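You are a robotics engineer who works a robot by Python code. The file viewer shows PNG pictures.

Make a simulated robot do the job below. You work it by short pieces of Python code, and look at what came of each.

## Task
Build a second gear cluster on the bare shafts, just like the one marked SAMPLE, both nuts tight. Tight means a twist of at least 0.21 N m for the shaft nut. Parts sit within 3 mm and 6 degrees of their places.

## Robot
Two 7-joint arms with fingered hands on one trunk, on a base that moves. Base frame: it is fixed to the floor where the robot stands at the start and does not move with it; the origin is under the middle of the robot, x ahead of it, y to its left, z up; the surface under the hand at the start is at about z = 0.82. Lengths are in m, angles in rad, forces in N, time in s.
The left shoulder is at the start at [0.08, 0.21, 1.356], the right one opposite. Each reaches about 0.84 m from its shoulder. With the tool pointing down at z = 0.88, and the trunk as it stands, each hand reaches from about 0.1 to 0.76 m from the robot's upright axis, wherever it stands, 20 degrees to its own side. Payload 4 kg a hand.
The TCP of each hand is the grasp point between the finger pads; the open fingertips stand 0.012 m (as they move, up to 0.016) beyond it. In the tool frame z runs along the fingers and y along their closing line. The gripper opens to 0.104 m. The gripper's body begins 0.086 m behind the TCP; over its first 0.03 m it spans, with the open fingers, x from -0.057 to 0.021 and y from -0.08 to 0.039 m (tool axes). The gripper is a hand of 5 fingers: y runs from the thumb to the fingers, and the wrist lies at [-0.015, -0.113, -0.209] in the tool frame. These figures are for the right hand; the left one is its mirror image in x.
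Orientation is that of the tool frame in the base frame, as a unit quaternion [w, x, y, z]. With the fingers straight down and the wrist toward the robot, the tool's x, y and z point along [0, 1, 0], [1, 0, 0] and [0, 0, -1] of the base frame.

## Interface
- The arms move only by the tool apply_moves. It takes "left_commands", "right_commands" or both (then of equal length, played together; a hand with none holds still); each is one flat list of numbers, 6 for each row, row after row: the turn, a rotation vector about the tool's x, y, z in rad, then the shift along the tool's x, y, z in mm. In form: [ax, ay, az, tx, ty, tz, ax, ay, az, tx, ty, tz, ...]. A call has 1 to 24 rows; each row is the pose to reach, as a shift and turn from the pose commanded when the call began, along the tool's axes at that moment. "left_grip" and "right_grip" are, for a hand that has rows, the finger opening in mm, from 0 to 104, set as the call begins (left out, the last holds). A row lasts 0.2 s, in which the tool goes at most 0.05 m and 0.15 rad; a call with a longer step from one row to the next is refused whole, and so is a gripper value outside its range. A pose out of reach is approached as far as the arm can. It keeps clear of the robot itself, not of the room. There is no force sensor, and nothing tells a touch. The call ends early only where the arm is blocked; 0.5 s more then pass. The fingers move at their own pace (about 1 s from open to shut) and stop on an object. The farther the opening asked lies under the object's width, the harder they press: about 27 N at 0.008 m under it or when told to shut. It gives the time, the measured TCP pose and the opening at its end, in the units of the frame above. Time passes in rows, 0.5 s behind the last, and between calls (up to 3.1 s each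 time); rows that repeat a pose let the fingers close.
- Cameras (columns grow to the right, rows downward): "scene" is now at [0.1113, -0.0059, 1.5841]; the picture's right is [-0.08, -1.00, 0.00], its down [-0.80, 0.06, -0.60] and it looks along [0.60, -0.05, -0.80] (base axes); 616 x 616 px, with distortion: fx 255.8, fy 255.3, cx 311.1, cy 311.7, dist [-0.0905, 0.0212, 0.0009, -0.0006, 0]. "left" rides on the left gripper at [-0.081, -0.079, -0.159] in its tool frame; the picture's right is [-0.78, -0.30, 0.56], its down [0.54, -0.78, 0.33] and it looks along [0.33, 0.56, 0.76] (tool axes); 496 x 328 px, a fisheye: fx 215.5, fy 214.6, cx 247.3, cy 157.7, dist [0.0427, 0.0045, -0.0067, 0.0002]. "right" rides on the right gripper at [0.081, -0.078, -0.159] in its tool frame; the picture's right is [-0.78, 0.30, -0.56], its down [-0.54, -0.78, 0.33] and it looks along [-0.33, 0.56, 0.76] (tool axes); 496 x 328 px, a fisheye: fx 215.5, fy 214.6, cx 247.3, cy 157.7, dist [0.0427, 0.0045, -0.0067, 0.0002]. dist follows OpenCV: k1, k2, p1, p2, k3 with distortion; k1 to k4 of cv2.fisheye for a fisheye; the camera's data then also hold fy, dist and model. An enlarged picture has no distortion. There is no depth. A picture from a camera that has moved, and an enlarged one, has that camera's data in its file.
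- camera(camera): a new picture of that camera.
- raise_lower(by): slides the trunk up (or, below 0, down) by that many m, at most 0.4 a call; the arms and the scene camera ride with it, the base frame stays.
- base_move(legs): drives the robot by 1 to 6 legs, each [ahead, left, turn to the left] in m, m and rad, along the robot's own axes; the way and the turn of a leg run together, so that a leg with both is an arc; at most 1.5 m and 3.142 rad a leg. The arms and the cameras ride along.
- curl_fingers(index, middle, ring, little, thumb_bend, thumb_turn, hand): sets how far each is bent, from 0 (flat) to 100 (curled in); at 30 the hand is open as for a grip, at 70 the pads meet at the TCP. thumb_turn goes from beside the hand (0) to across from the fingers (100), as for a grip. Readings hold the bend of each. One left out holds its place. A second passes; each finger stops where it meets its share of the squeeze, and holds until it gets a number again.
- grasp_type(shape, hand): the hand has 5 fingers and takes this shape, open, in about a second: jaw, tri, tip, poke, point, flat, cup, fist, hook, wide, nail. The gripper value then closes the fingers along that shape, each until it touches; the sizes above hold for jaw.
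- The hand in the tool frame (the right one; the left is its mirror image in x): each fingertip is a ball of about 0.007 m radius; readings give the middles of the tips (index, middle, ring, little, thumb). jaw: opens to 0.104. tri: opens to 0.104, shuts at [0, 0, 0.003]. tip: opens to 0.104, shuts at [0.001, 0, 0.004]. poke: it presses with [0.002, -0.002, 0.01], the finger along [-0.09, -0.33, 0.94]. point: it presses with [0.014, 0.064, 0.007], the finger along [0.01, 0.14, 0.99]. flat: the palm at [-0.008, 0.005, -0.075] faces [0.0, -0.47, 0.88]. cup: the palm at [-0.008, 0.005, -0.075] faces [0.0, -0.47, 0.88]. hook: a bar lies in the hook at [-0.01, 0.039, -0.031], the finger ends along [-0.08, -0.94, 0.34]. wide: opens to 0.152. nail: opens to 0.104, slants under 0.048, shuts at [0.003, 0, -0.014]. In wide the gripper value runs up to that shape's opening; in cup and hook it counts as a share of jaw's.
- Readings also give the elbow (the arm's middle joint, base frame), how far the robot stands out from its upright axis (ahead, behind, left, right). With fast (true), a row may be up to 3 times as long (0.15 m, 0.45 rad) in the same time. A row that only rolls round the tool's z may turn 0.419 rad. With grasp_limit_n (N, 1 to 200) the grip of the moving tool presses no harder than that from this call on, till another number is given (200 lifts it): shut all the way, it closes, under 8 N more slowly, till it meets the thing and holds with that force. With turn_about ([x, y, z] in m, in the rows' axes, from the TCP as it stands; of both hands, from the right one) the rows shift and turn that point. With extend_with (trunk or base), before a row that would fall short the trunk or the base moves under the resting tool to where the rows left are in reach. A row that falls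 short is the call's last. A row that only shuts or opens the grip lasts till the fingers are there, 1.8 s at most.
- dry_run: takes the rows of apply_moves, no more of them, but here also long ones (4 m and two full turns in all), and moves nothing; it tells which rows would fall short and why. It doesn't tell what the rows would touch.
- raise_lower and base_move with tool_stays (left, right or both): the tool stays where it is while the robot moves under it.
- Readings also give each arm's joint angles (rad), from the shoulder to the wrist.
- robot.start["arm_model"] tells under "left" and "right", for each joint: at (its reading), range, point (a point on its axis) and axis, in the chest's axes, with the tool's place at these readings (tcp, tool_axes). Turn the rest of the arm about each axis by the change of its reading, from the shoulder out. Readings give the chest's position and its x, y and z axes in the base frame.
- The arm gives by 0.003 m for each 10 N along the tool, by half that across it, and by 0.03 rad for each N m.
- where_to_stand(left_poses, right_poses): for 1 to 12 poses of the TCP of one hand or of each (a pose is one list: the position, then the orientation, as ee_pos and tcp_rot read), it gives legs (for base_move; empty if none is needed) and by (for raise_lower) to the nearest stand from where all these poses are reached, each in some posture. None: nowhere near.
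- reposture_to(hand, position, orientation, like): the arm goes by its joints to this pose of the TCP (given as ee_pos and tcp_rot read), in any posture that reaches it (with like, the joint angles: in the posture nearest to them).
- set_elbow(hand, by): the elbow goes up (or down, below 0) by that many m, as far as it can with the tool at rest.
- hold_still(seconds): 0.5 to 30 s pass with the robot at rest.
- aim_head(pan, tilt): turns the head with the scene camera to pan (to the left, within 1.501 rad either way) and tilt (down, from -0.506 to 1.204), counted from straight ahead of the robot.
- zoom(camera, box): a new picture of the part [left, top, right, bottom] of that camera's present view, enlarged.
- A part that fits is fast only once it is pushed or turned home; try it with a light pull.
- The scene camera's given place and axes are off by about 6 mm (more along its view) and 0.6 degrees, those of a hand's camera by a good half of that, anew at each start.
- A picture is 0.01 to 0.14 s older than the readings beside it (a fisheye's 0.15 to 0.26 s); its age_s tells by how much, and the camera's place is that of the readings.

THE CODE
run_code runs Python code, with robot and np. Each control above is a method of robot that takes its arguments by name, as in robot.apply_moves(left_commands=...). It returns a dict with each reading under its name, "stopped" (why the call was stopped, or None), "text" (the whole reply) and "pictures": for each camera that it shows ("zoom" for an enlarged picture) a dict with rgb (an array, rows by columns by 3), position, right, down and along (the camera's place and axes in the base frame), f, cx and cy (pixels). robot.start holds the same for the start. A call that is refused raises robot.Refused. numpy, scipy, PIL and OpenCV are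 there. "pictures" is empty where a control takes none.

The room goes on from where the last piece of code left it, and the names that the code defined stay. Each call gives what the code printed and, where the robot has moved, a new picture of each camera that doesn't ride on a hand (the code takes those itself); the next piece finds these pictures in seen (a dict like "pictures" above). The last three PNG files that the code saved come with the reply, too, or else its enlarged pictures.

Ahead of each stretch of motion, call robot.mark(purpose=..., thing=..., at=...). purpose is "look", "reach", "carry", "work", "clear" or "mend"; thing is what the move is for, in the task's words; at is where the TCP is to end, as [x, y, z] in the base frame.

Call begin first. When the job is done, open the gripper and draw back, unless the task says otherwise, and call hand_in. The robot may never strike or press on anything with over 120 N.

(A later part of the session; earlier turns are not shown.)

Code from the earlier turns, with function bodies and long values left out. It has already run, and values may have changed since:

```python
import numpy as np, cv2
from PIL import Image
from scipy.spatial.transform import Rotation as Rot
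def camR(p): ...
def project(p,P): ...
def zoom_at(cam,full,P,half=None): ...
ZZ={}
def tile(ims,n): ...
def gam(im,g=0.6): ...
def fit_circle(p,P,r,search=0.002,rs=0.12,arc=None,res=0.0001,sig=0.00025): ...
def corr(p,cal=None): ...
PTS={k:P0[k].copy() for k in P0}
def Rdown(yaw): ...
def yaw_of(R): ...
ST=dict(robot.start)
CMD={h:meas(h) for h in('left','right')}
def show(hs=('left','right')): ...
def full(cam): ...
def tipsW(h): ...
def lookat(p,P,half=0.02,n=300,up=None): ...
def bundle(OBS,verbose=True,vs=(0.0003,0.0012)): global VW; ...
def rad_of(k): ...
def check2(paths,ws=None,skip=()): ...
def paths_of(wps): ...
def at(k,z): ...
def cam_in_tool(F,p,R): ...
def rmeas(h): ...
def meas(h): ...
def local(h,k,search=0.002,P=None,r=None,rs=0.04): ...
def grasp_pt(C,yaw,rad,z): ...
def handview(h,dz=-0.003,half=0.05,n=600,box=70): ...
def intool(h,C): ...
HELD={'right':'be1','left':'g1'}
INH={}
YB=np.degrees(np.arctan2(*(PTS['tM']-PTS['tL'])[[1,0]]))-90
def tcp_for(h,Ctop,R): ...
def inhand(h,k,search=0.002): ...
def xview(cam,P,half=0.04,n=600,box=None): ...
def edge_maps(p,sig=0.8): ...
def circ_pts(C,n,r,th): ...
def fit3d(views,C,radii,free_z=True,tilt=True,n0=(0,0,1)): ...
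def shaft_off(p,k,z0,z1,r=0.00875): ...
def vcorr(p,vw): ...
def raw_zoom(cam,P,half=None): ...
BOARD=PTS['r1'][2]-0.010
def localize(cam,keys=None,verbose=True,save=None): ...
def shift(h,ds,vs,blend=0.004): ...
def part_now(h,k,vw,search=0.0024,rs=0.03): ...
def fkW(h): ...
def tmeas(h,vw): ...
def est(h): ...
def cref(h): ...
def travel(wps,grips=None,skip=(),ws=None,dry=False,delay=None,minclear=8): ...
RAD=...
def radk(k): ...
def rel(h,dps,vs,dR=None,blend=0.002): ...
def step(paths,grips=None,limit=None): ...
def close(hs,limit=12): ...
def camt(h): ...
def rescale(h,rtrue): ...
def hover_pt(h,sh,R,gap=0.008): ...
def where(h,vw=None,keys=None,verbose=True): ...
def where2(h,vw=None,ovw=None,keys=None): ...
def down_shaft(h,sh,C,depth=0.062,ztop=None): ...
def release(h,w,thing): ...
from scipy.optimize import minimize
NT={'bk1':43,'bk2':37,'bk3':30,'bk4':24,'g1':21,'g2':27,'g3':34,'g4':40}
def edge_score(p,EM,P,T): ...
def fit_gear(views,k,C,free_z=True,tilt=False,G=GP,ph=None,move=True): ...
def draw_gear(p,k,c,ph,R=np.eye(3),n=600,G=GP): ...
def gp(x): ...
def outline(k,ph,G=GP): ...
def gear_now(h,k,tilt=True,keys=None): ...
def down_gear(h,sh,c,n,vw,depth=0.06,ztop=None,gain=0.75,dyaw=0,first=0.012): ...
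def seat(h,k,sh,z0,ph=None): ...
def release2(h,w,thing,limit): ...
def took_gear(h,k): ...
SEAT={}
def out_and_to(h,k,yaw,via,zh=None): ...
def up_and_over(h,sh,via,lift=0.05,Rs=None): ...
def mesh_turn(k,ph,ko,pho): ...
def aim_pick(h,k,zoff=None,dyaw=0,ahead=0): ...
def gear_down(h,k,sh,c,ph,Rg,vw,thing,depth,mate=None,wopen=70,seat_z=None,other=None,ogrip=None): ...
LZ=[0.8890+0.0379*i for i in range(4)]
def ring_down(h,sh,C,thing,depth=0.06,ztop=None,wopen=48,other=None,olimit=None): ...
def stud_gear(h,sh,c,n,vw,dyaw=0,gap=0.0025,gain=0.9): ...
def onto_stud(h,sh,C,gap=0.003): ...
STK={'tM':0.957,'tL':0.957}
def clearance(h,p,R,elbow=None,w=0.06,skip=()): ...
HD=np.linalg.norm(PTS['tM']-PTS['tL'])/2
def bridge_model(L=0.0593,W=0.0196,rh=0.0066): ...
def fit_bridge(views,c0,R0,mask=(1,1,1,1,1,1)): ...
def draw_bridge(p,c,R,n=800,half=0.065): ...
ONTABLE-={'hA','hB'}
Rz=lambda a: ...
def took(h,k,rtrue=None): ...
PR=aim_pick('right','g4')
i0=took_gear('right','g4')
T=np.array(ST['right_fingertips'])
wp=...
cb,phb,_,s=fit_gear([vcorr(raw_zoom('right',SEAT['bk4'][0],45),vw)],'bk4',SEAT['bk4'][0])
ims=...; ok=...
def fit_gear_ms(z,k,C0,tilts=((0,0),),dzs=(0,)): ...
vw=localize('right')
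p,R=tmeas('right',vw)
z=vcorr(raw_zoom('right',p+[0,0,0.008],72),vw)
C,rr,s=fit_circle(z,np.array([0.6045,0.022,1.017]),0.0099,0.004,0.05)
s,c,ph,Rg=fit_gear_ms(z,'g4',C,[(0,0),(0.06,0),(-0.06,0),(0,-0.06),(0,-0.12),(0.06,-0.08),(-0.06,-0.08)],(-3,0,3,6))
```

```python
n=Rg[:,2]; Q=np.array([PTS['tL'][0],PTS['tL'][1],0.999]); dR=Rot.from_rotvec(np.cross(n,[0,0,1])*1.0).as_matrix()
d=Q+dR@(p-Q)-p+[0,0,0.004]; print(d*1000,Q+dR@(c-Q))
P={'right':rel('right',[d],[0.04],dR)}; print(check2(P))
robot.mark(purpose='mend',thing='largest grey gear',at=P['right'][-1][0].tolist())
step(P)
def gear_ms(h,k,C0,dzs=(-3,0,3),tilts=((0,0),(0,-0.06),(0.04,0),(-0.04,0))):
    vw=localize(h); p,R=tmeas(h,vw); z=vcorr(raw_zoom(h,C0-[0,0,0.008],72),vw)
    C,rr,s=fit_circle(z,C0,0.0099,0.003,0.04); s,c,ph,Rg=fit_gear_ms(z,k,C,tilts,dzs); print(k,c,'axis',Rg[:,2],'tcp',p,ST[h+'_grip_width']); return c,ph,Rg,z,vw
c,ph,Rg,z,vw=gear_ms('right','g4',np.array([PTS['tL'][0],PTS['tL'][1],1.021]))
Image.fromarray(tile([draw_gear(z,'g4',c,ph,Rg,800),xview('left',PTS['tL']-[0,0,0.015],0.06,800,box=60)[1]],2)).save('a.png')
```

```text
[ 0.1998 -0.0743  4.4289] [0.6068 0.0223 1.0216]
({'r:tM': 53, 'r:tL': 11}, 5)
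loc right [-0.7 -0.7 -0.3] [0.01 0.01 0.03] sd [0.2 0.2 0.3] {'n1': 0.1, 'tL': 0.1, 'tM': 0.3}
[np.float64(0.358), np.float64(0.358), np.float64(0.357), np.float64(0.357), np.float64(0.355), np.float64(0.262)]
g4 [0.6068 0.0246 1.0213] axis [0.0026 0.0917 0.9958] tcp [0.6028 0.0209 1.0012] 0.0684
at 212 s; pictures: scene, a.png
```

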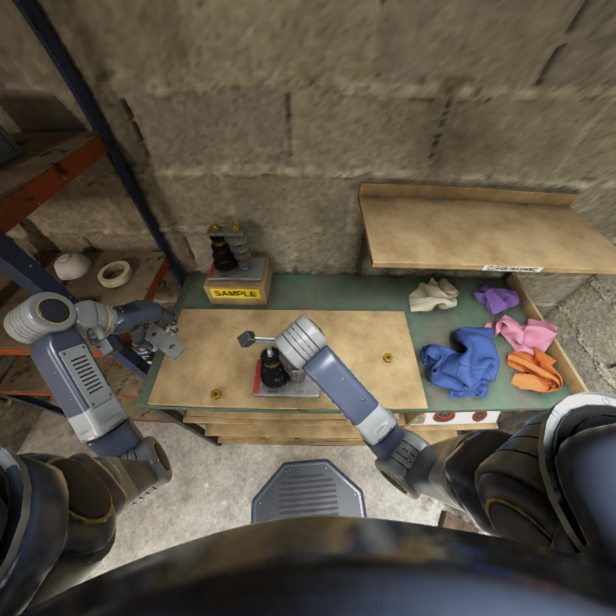

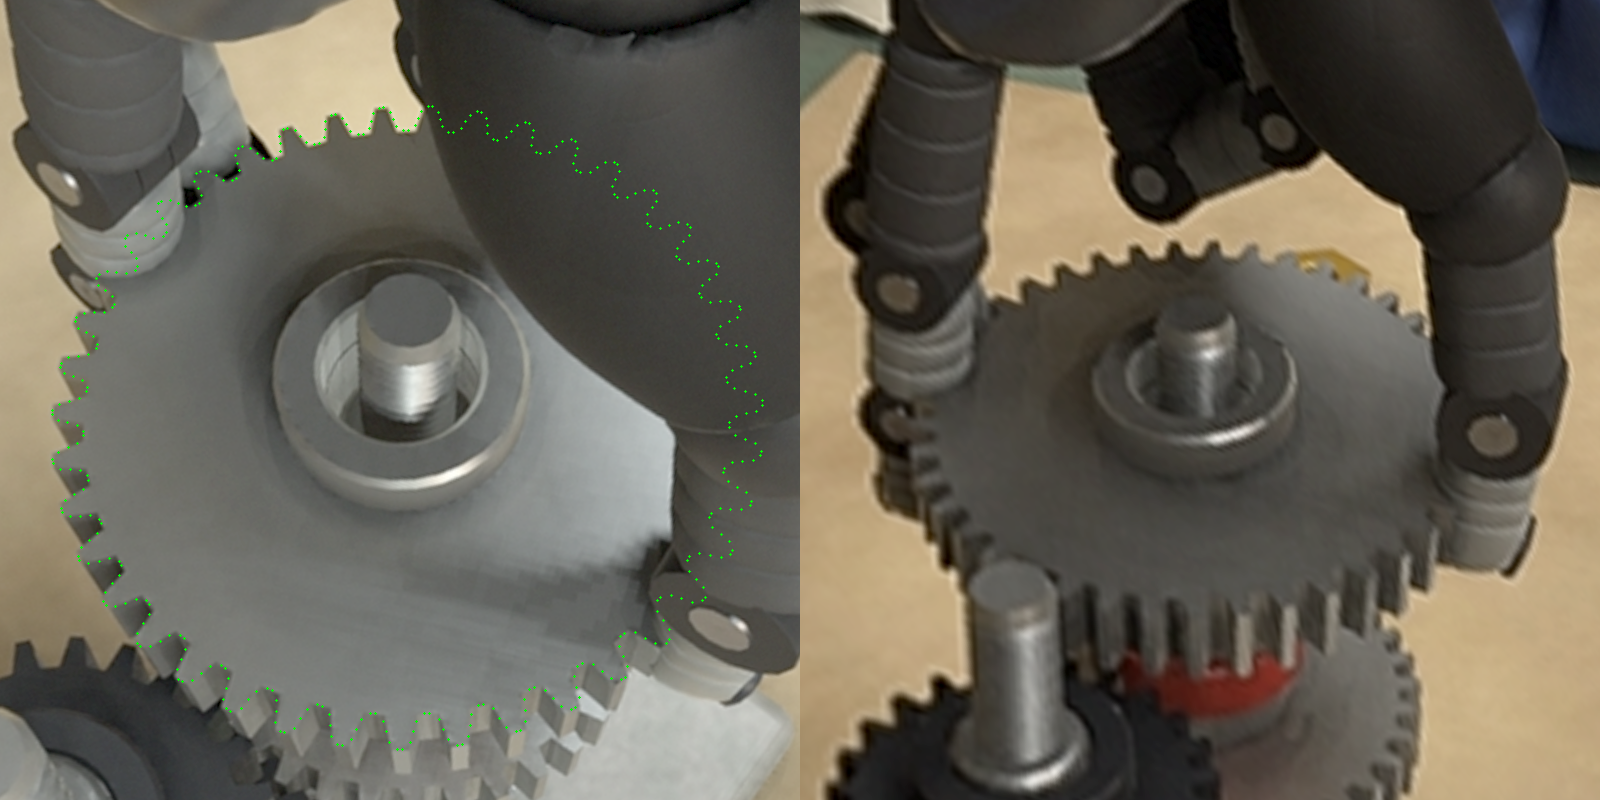

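```python
release('right',98,'largest grey gear')
c,ph,Rg,z,vw=gear_ms('right','g4',np.array([PTS['tL'][0],PTS['tL'][1],1.0027]),tilts=((0,0),))
Image.fromarray(tile([draw_gear(z,'g4',c,ph,Rg,800),xview('left',PTS['tL']-[0,0,0.025],0.06,800,box=60)[1]],2)).save('a.png')
```

```text
opened 0.0961
loc right [-2.2 -1.4  0.8] [ 0.   -0.01  0.02] sd [0.2 0.2 0.3] {'n1': 0.1, 'tL': 0.1, 'tM': 0.4}
[np.float64(0.405), np.float64(0.405), np.float64(0.405)]
g4 [0.6068 0.0228 1.0031] axis [ 0.0059 -0.0036  1.    ] tcp [0.6029 0.0227 1.0025] 0.0961
at 214 s; pictures: scene, a.png
```

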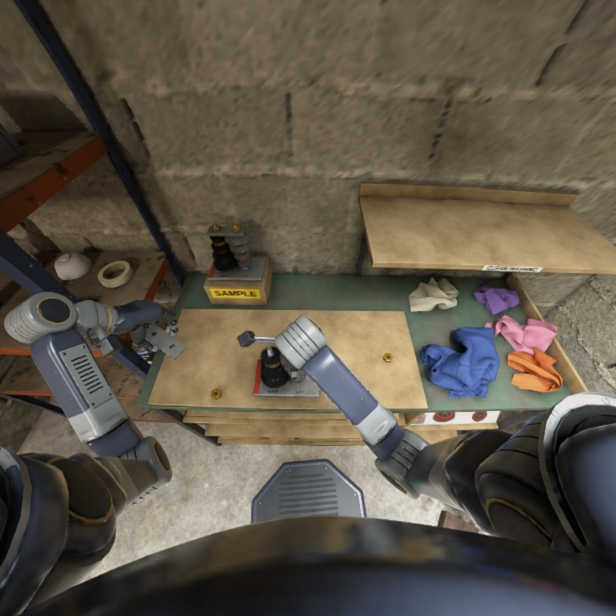

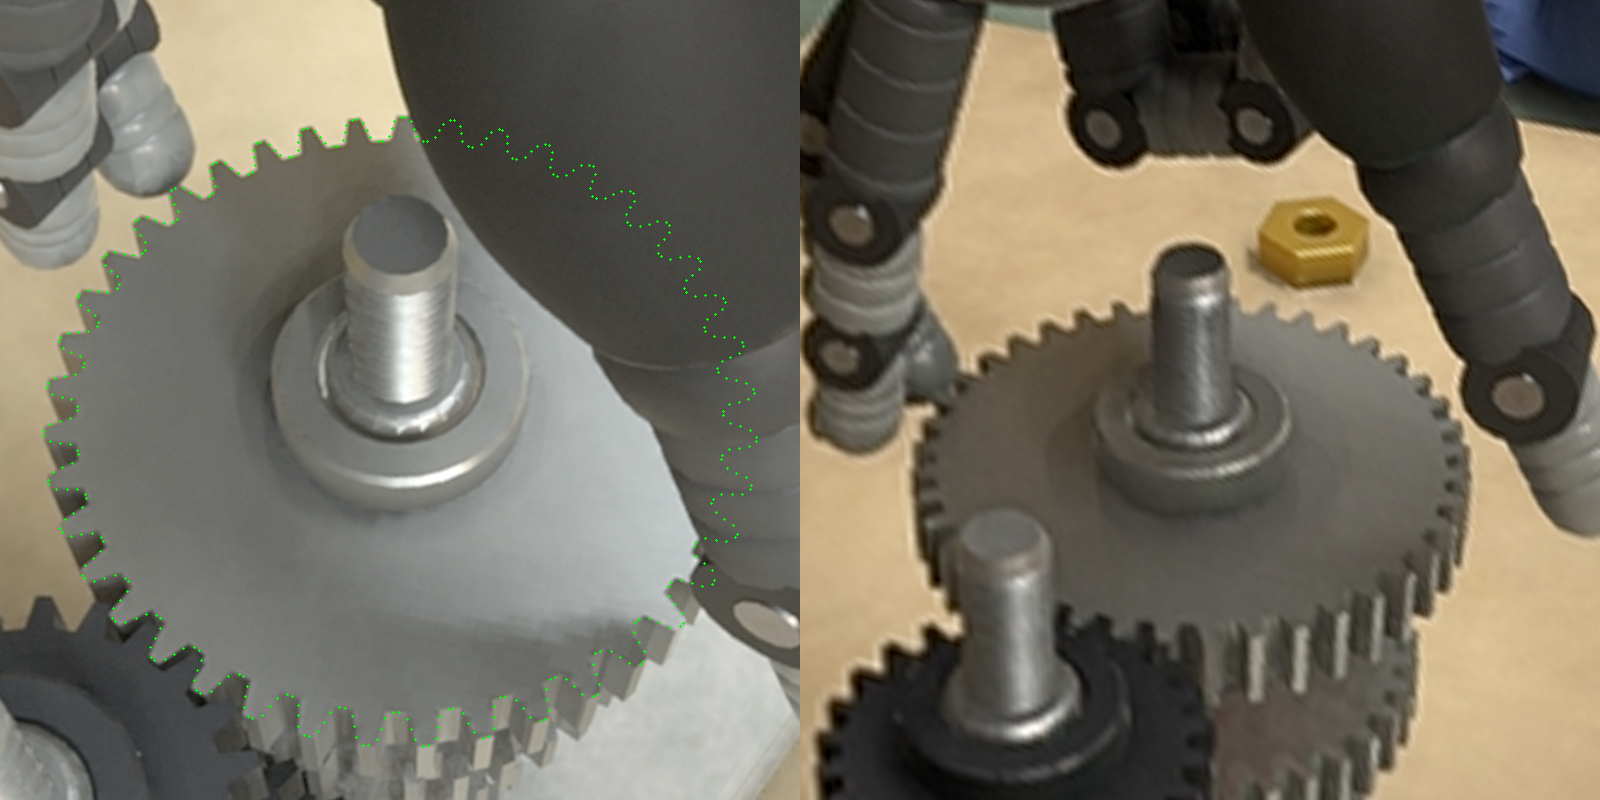

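```python
SEAT['g4']=(c,ph); STK.update(tL=0.996)
NUT=dict(af=0.0285,rh=0.0064)
def nut_model(af=None,rh=None):
    af=af or NUT['af']; rh=rh or NUT['rh']; P=[];T=[]
    for i in range(6):
        a=i*np.pi/3; nrm=np.array([np.cos(a),np.sin(a),0]); t=np.array([-np.sin(a),np.cos(a),0])
        for s in np.linspace(-0.85,0.85,14): P.append(nrm*af/2+t*s*af/2/np.sqrt(3));T.append(t)
    for t in np.linspace(0,2*np.pi,48,endpoint=False): P.append([rh*np.cos(t),rh*np.sin(t),0]);T.append([-np.sin(t),np.cos(t),0])
    return np.array(P),np.array(T,float)
def fit_nut(views,c0,a0=None,mask=(1,1,0,0,0,1),n0=None):
    M=nut_model(); mask=np.array(mask,float); ray_=c0-views[0]['position']; ray_/=-ray_[2]
    def pose(x):
        x=x*mask; return c0+(np.array([x[0],x[1],0])-ray_*x[2]*2)/1000,Rot.from_rotvec([x[3]*0.03,x[4]*0.03,0]).as_matrix()@Rz(a0+x[5]*4)
    EM=[edge_maps(p,2.5) for p in views]
    if a0 is None: a0=max(range(0,60,3),key=lambda a:sum(edge_score(p,e,c0+M[0]@Rz(a).T,M[1]@Rz(a).T) for p,e in zip(views,EM)))
    x=np.zeros(6)
    for sig,s in((3,0.6),(1.3,0.25)):
        EM=[edge_maps(p,sig) for p in views]
        def sc(x):
            c,R=pose(x); return -sum(edge_score(p,e,c+M[0]@R.T,M[1]@R.T) for p,e in zip(views,EM))
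        x=minimize(sc,x,method='Nelder-Mead',options=dict(initial_simplex=np.vstack([x,x+s*np.eye(6)]),xatol=0.01,fatol=1e-6,maxfev=700)).x
    c,R=pose(x); return c,a0+x[5]*4*mask[5],R,-sc(x)
def draw_nut(p,c,R,n=600,half=0.028):
    v=lookat(p,c,half,n); im=gam(v['rgb'],0.8)
    for u in project(v,c+nut_model()[0]@R.T): cv2.circle(im,(int(round(u[0])),int(round(u[1]))),1,(0,255,0),-1)
    return im
zn1=vcorr(ZZ['n1','left'],VW['left',15.5]); vs_=localize('scene'); zn2=vcorr(raw_zoom('scene',PTS['n2'],25),vs_)
for af in(0.027,0.0275,0.028,0.0285,0.029,0.0295):
    NUT['af']=af; print(af,fit_nut([zn1],PTS['n1'])[::3])
NUT['af']=0.028
r1_=fit_nut([zn1],PTS['n1']); r2_=fit_nut([zn2],PTS['n2']); print(r1_[:2],r2_[:2])
Image.fromarray(tile([draw_nut(zn1,r1_[0],r1_[2]),draw_nut(zn2,r2_[0],r2_[2])],2)).save('a.png')
vl=localize('left'); p,R=tmeas('left',vl); zl=vcorr(raw_zoom('left',p+R@[-0.018,0,0],64),vl)
c,RBr,s=fit_bridge([zl],p+R@INH['left']['c'],R@INH['left']['R']); print(R.T@(c-p)*1000,Rot.from_matrix(RBr).as_euler('xyz',degrees=True),yaw_of(R),s)
Image.fromarray(draw_bridge(zl,c,RBr)).save('b.png')
```

```text
loc scene [-0.5 -0.3 -0.2] [ 0.    0.01 -0.01] sd [0.6 0.6 0.7] {'n1': 0.1, 'n2': 0.2, 'tM': 0.2}
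0.027 (array([0.574 , 0.2704, 0.8456]), np.float64(0.48360165434772145))
0.0275 (array([0.5741, 0.2705, 0.8456]), np.float64(0.49497235213847546))
0.028 (array([0.5742, 0.2704, 0.8456]), np.float64(0.4776806833282968))
0.0285 (array([0.5742, 0.2703, 0.8456]), np.float64(0.45468948198074044))
0.029 (array([0.5743, 0.2704, 0.8456]), np.float64(0.4275712023551062))
0.0295 (array([0.5742, 0.2705, 0.8456]), np.float64(0.4117448218225043))
(array([0.5742, 0.2704, 0.8456]), np.float64(28.747072276184415)) (array([ 0.6536, -0.2709,  0.8456]), np.float64(55.59206732673027))
loc left [-1.4 -0.6  0. ] [-0.01  0.03 -0.01] sd [0.3 0.4 0.3] {'n1': 0.1, 'tM': 0.0}
[-1.1969 -4.2869  0.6288] [ -2.4759   0.6157 -36.5326] -34.84528860113282 0.21186410606499118
at 214 s; pictures: a.png, b.png
```

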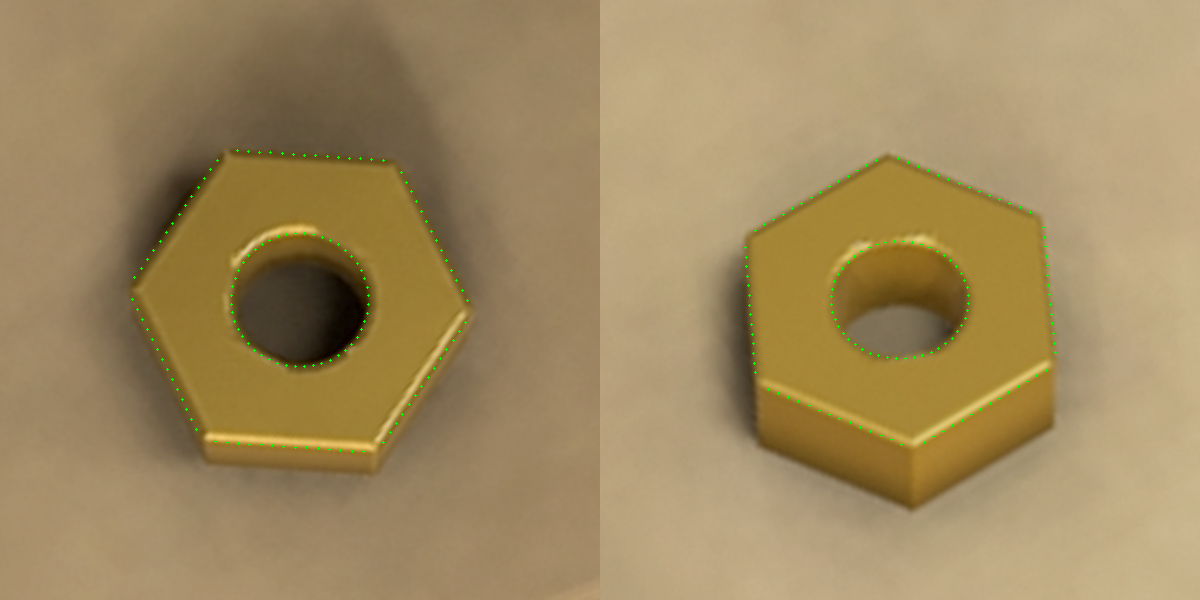

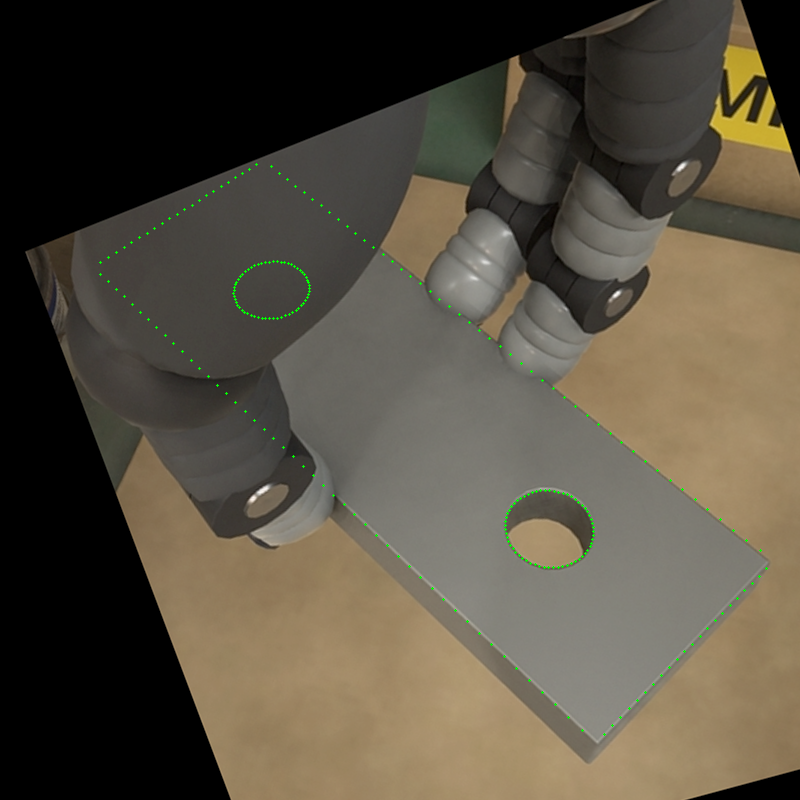

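```python
NUT['af']=0.0276; RAD['n']=0.0138
INH['left']=dict(c=np.array([-0.0010,-0.0041,0.0007]),R=Rdown(0).T@Rz(-1.1))
SC=(PTS['tM']+PTS['tL'])/2; Rh=Rdown(YB+1.1); hovB=SC+[0,0,0.0104+0.008]-Rh@INH['left']['c']
wp={'right':out_and_to('right','n2',-4.4,[([0.615,-0.12,1.05],Rdown(-5),0.22,0.05)],0.866),
    'left':[(hovB+[0,0.01,0.028],Rh,0.2,0.015),(hovB,Rh,0.08)]}
robot.mark(purpose='carry',thing='bridge over the studs (right hand goes to a nut)',at=hovB.tolist())
P=travel(wp,delay={'left':4})
def aim_nut(h,k,zoff=0.0122):
    vw=localize(h); p,R=tmeas(h,vw); z=vcorr(raw_zoom(h,PTS[k]),vw)
    c,a,Rn,s=fit_nut([z],PTS[k]); c2,a2,_,s2=fit_nut([z],c,a,(1,1,1,0,0,1)); print('nut',c,a,'free depth',c2,a2)
    p=p-0.5*(c2-c); dy=(a-yaw_of(R)+30)%60-30; d=np.array([c[0],c[1],BOARD+zoff])-p; print('shift',d*1000,dy)
    return rel(h,[[d[0],d[1],d[2]*0.3],d],[0.03,0.04],Rz(dy),blend=0.004),draw_nut(z,c,Rn)
PR,i0=aim_nut('right','n2')
Image.fromarray(tile([i0,handview('left',half=0.07,box=90)],2)).save('a.png')
```

```text
{'l:tM': 19, 'l:tL': 23, 'r:shelf': 48, 'r:tM': 61, 'r:tL': 14} 14
right [ 0.6526 -0.2712  0.8637] yaw -4.79 z [-0.0012 -0.0016 -1.    ] w 0.0971 m-c [-1.1 -0.3 -2.3] [-0.09  0.07 -0.39] q [ 0.17 -0.01  0.14  1.58  0.17 -0.94 -0.28] el [0.2517, -0.182, 1.0569]
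left [0.6147 0.0559 1.0498] yaw -3.70 z [-0.002   0.0031 -1.    ] w 0.0309 m-c [0.5 0.1 0.3] [ 0.18  0.11 -0.  ] q [ 0.05  0.29 -0.73  2.01 -0.18 -1.69  0.57] el [0.3458, 0.2446, 1.0626]
t 217.7 chest [0.1967, 0.0188, 1.3576]
loc right [-0.4 -1.1  0.4] [-0.01  0.01 -0.  ] sd [0.3 0.3 1.2] {'n2': 0.0}
nut [ 0.6537 -0.2708  0.8456] 55.04696084757158 free depth [ 0.6532 -0.2704  0.8466] 55.28304573459621
shift [  1.2395   1.768  -18.1897] -0.15971850127199616
at 218 s; pictures: scene, a.png
```

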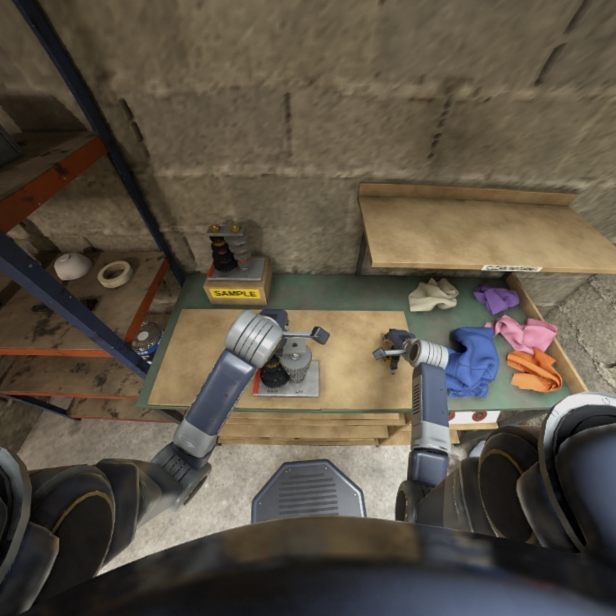

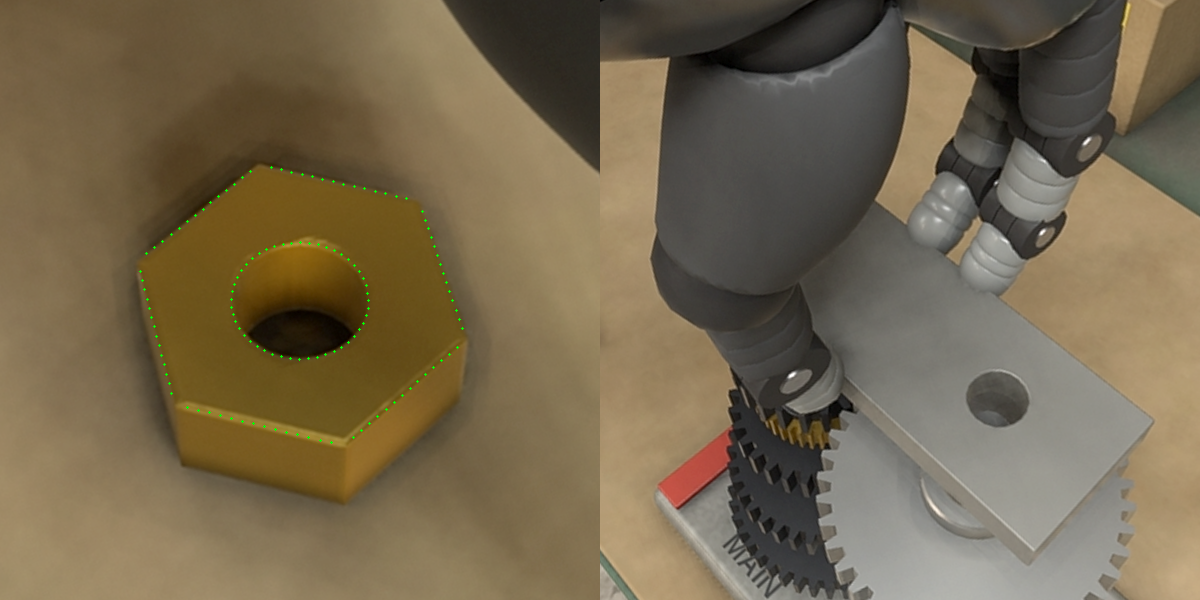

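```python
robot.mark(purpose='reach',thing='nut for the LAY shaft',at=PR[-1][0].tolist())
step({'right':PR},{'right':44}); close(['right'],12); print(ST['right_fingertips'],ST['right_grip_width'])
def nut_inhand(h,z_guess=None,a=None,mask=(1,1,1,0,0,1),vw=None,c=None):
    vw=np.zeros(6) if vw is None else vw; p,R=tmeas(h,vw); z=vcorr(raw_zoom(h,meas(h)[0]),vw); T=np.array(ST[h+'_fingertips'])
    if c is None:
        c=p+R@(INH[h]['c'] if z_guess is None else np.array([0,(T[:2,1].mean()+T[4,1])/2,0]))
        if z_guess is not None: c[2]=z_guess
    c,rr,s=fit_circle(z,c,0.0064,0.0028,0); c,a,Rn,s=fit_nut([z],c,a); c,a,Rn,s=fit_nut([z],c,a,mask)
    print('nut',c,'in hand',(R.T@(c-p)*1000).round(1),'angle in hand %.1f'%((a-yaw_of(R)+30)%60-30),'axis',Rn[:,2],'score %.2f'%s)
    return c,a,Rn,z,R.T@(c-p)
ONTABLE.discard('n2'); HELD['right']='n2'
c,a,Rn,z,ci=nut_inhand('right',0.8456); INH['right']=dict(c=ci); i0=draw_nut(z,c,Rn)
T=np.array(ST['right_fingertips']); assert 0.033<T[:2,1].mean()-T[4,1]<0.044
p,R=CMD['right']
wp={'right':[(p+[0,0,0.05],R,0.1,0.03),([0.60,-0.235,0.98],Rdown(15),0.2,0.05),([0.585,-0.215,1.075],Rdown(38),0.18)]}
robot.mark(purpose='carry',thing='nut for the LAY shaft',at=[0.585,-0.215,1.075])
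P=travel(wp,minclear=20)
c,a,Rn,z,ci=nut_inhand('right',mask=(1,1,1,1,1,1))
Image.fromarray(tile([i0,draw_nut(z,c,Rn),xview('right',SC+[0,0,0.005],0.06,box=50)[1]],3)).save('a.png')
```

```text
[[0.0091, 0.0156, 0.0035], [-0.0082, 0.0182, 0.0044], [-0.0246, -0.0072, -0.0592], [-0.0365, -0.0087, -0.0651], [0.0017, -0.0193, 0.0031]] 0.0222
nut [ 0.6553 -0.2736  0.8427] in hand [-5.   0.3  4.4] angle in hand -9.4 axis [0. 0. 1.] score 0.33
{'r:shelf': 39} 11
right [ 0.5829 -0.2156  1.0744] yaw 38.07 z [ 0.0038  0.0024 -1.    ] w 0.0193 m-c [-2.1 -0.6 -0.6] [ 0.14 -0.22  0.07] q [ 0.25  0.24  0.21  2.11  0.58 -1.96 -0.8 ] el [0.3241, -0.201, 1.06]
t 223.1 chest [0.1968, 0.0188, 1.3576]
nut [ 0.5862 -0.2191  1.0713] in hand [-4.8  0.4  3.1] angle in hand -9.5 axis [0.0428 0.0185 0.9989] score 0.35
at 223 s; pictures: scene, a.png
```

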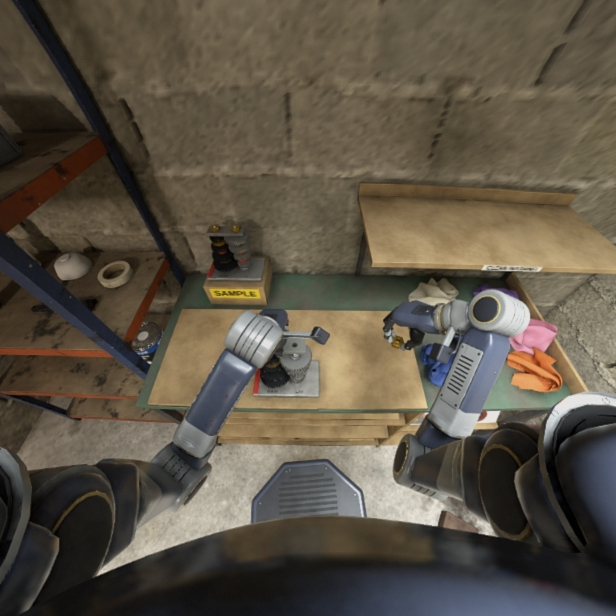

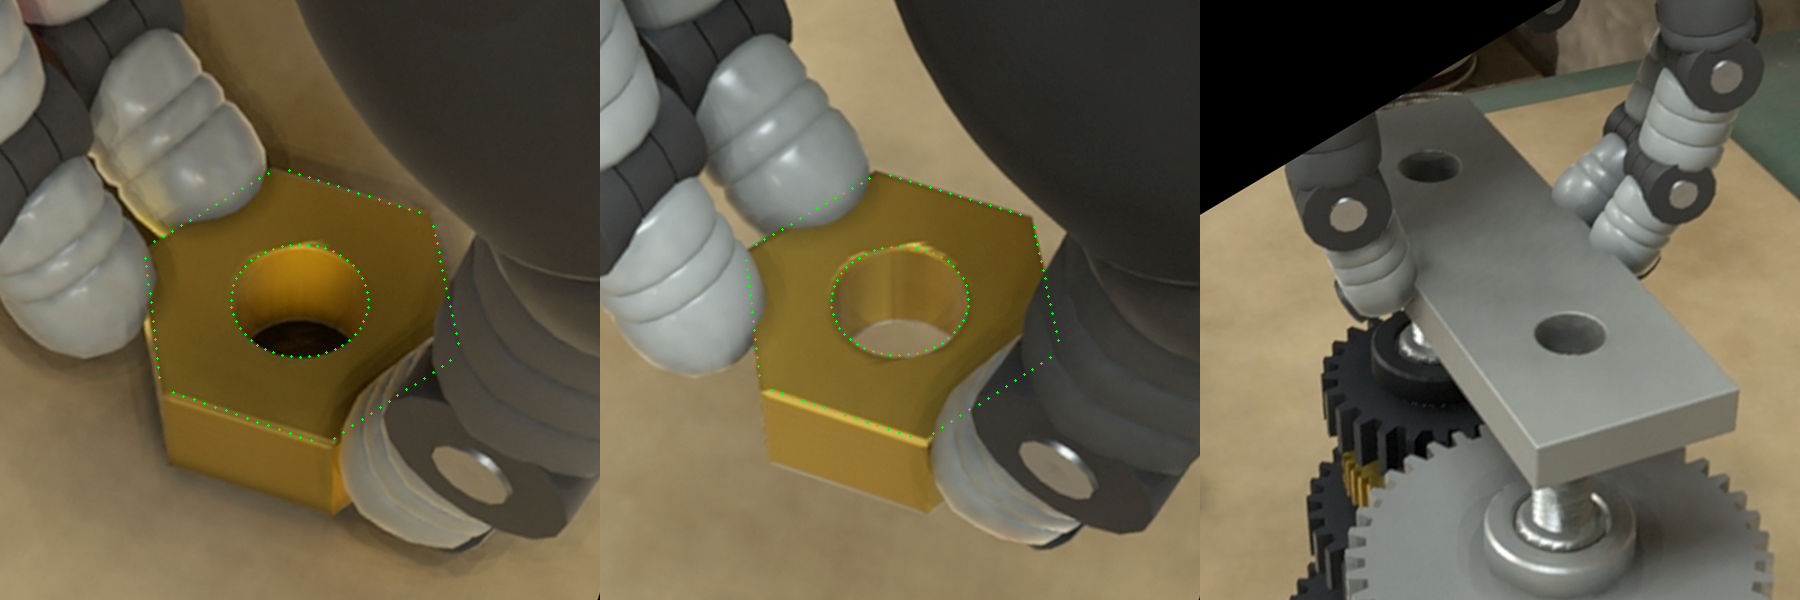

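```python
def loc_gears(cam,ks=('g4',),extra=()):
    """camera shift that puts the seated gears' outlines (and extra models) where they are known to be"""
    F=full(cam); Fc=corr(F); items=[]
    for k in ks:
        c,ph=SEAT[k]; z=zoom_at(cam,Fc,c-[0,0,0.008],60 if cam!='scene' else 30)
        if z is None: continue
        P,T=outline(k,ph); items.append((z,c+P,T,1.0))
    for P,T,w in extra:
        z=zoom_at(cam,Fc,P.mean(0),62 if cam!='scene' else 35)
        if z is not None: items.append((z,P,T,w))
    Rc=camR(F); best=None
    def vwof(x): return np.r_[x[0]/1000,x[1]/1000,x[2]/1000,0,0,0]
    d=(items[0][1].mean(0)-Fc['position']); d=Rc.T@d/np.linalg.norm(d); e1=np.cross(d,[0,1,0]); e1/=np.linalg.norm(e1); e2=np.cross(d,e1); A=np.array([e1,e2,2*d]).T
    def mk(sig):
        EM=[edge_maps(it[0],sig) for it in items]
        return lambda y:-sum(it[3]*edge_score(vcorr(it[0],vwof(A@y)),e,it[1],it[2]) for it,e in zip(items,EM))
    f=mk(2.5); g=np.arange(-3,3.1,0.75); y=np.array(min(([a,b,0] for a in g for b in g),key=f),float)
    for ff,s in((f,0.4),(mk(1.3),0.2)): o=minimize(ff,y,method='Nelder-Mead',options=dict(initial_simplex=np.vstack([y,y+s*np.eye(3)]),xatol=0.01,fatol=1e-6)); y=o.x
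    vw=vwof(A@y); print('loc',cam,(Rc@vw[:3]*1000).round(1),'score %.2f'%-o.fun); return vw
def bridge_now(c0=None,R0=None):
    vl=loc_gears('left'); vr=loc_gears('right',('g4','bk4')); p,R=tmeas('left',vl)
    c0=p+R@INH['left']['c']; R0=R@INH['left']['R']
    zl=vcorr(raw_zoom('left',p+R@[-0.018,0,0],64),vl); zr=vcorr(raw_zoom('right',c0,48),vr)
    c,Rq,s=fit_bridge([zl,zr],c0,R0)
    hM=c+Rq@[0,HD,-0.0104]; hL=c+Rq@[0,-HD,-0.0104]
    print('bridge',c,Rot.from_matrix(Rq).as_euler('xyz',degrees=True).round(2),'want yaw %.2f'%YB,'holes off',((hM-PTS['tM'])*1000).round(1),((hL-PTS['tL'])*1000).round(1),'score %.2f'%s)
    INH['left']=dict(c=R.T@(c-p),R=R.T@Rq)
    return c,Rq,p,[draw_bridge(zl,c,Rq),draw_bridge(zr,c,Rq)]
c,Rq,p,ims=bridge_now(); Image.fromarray(tile(ims,2)).save('a.png')
```

```text
loc left [-0.8  0.1 -0.1] score 0.30
loc right [ 1.4  1.  -1.9] score 0.57
bridge [0.6099 0.0554 1.0473] [ 0.51 -0.55 -3.35] want yaw -4.80 holes off [-0.9  0.5  6.8] [1.  0.4 6.3] score 0.60
at 223 s; pictures: a.png
```

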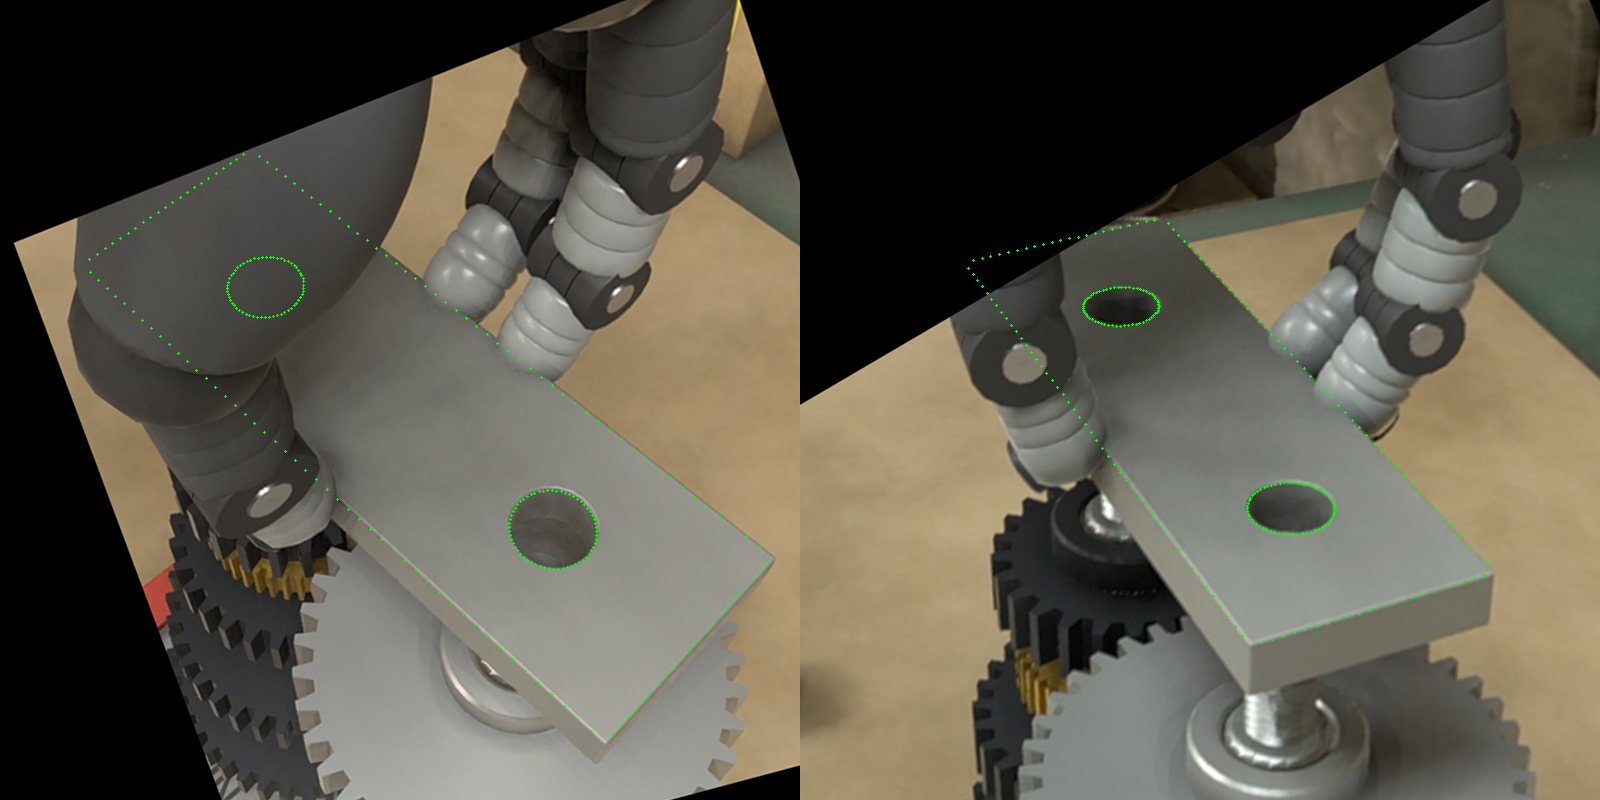

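```python
def bridge_step(c,Rq,p,zbot,v=0.02,gain=1.0):
    dR=Rot.from_rotvec(Rot.from_matrix(Rz(YB)@Rq.T).as_rotvec()*[0.7,0.7,1]).as_matrix(); b=p+dR@(c+Rq@[0,0,-0.0104]-p)
    d=np.array([SC[0],SC[1],zbot])-b; d[:2]*=gain; print('shift',(d*1000).round(1),np.degrees(Rot.from_matrix(dR).as_rotvec()).round(2))
    return rel('left',[[d[0],d[1],max(d[2],-0.001)],d],[0.012,v],dR,blend=0.001)
P={'left':bridge_step(c,Rq,p,SC[2]+0.0012)}
robot.mark(purpose='carry',thing='bridge onto the studs',at=P['left'][-1][0].tolist()); step(P)
c,Rq,p,ims=bridge_now(); Image.fromarray(tile(ims,2)).save('a.png')
```

```text
shift [ 0.1 -0.5 -5.4] [-0.33  0.41 -1.45]
loc left [-0.6 -0.9  1.1] score 0.28
loc right [ 1.3  1.  -1.6] score 0.50
bridge [0.6098 0.0553 1.0416] [-0.1  -0.26 -5.76] want yaw -4.80 holes off [0.3 0.2 0.8] [-0.5  0.3  0.9] score 0.64
at 225 s; pictures: scene, a.png
```

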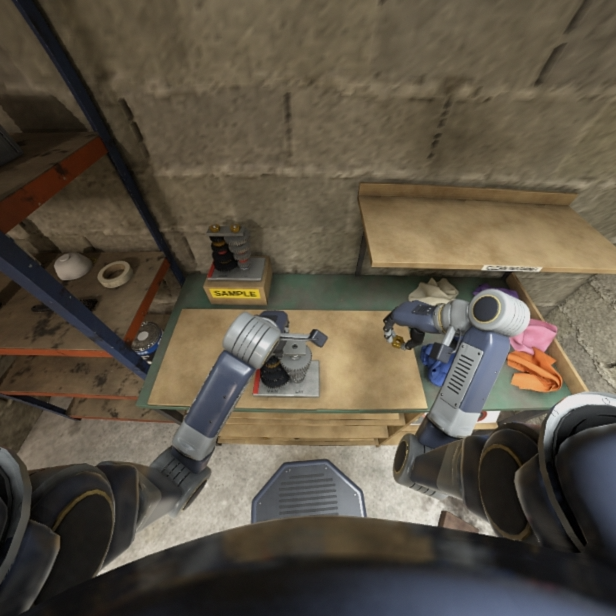

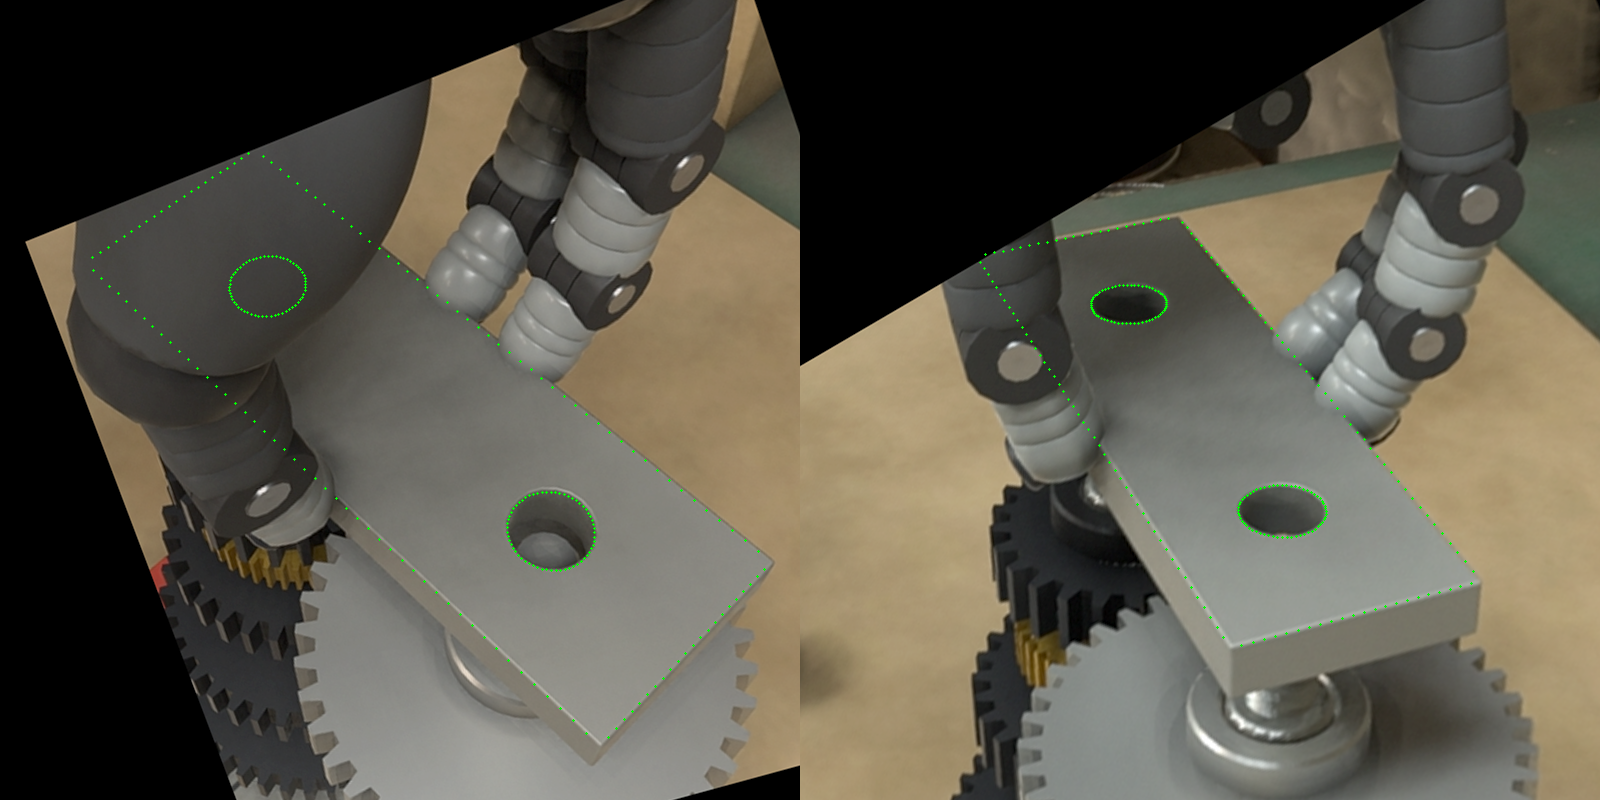

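```python
Rq2=Rz(0.35)@Rq
P={'left':bridge_step(c,Rq2,p,1.0035,0.025)}
robot.mark(purpose='carry',thing='bridge onto the studs',at=P['left'][-1][0].tolist()); step(P)
c,Rq,p,ims=bridge_now(); Image.fromarray(tile(ims,2)).save('a.png'); print(INH['left']['c']*1000)
```

```text
shift [  0.2  -0.2 -27.7] [0.08 0.18 0.61]
loc left [-1.5 -0.5  1.2] score 0.29
loc right [ 0.2 -0.9  0.6] score 0.42
bridge [0.6102 0.0547 1.0153] [ 0.73 -0.26 -5.61] want yaw -4.80 holes off [  0.7  -0.3 -25. ] [  0.   -0.2 -25.8] score 0.53
[-0.6254 -3.874   1.4695]
at 226 s; pictures: scene, a.png
```

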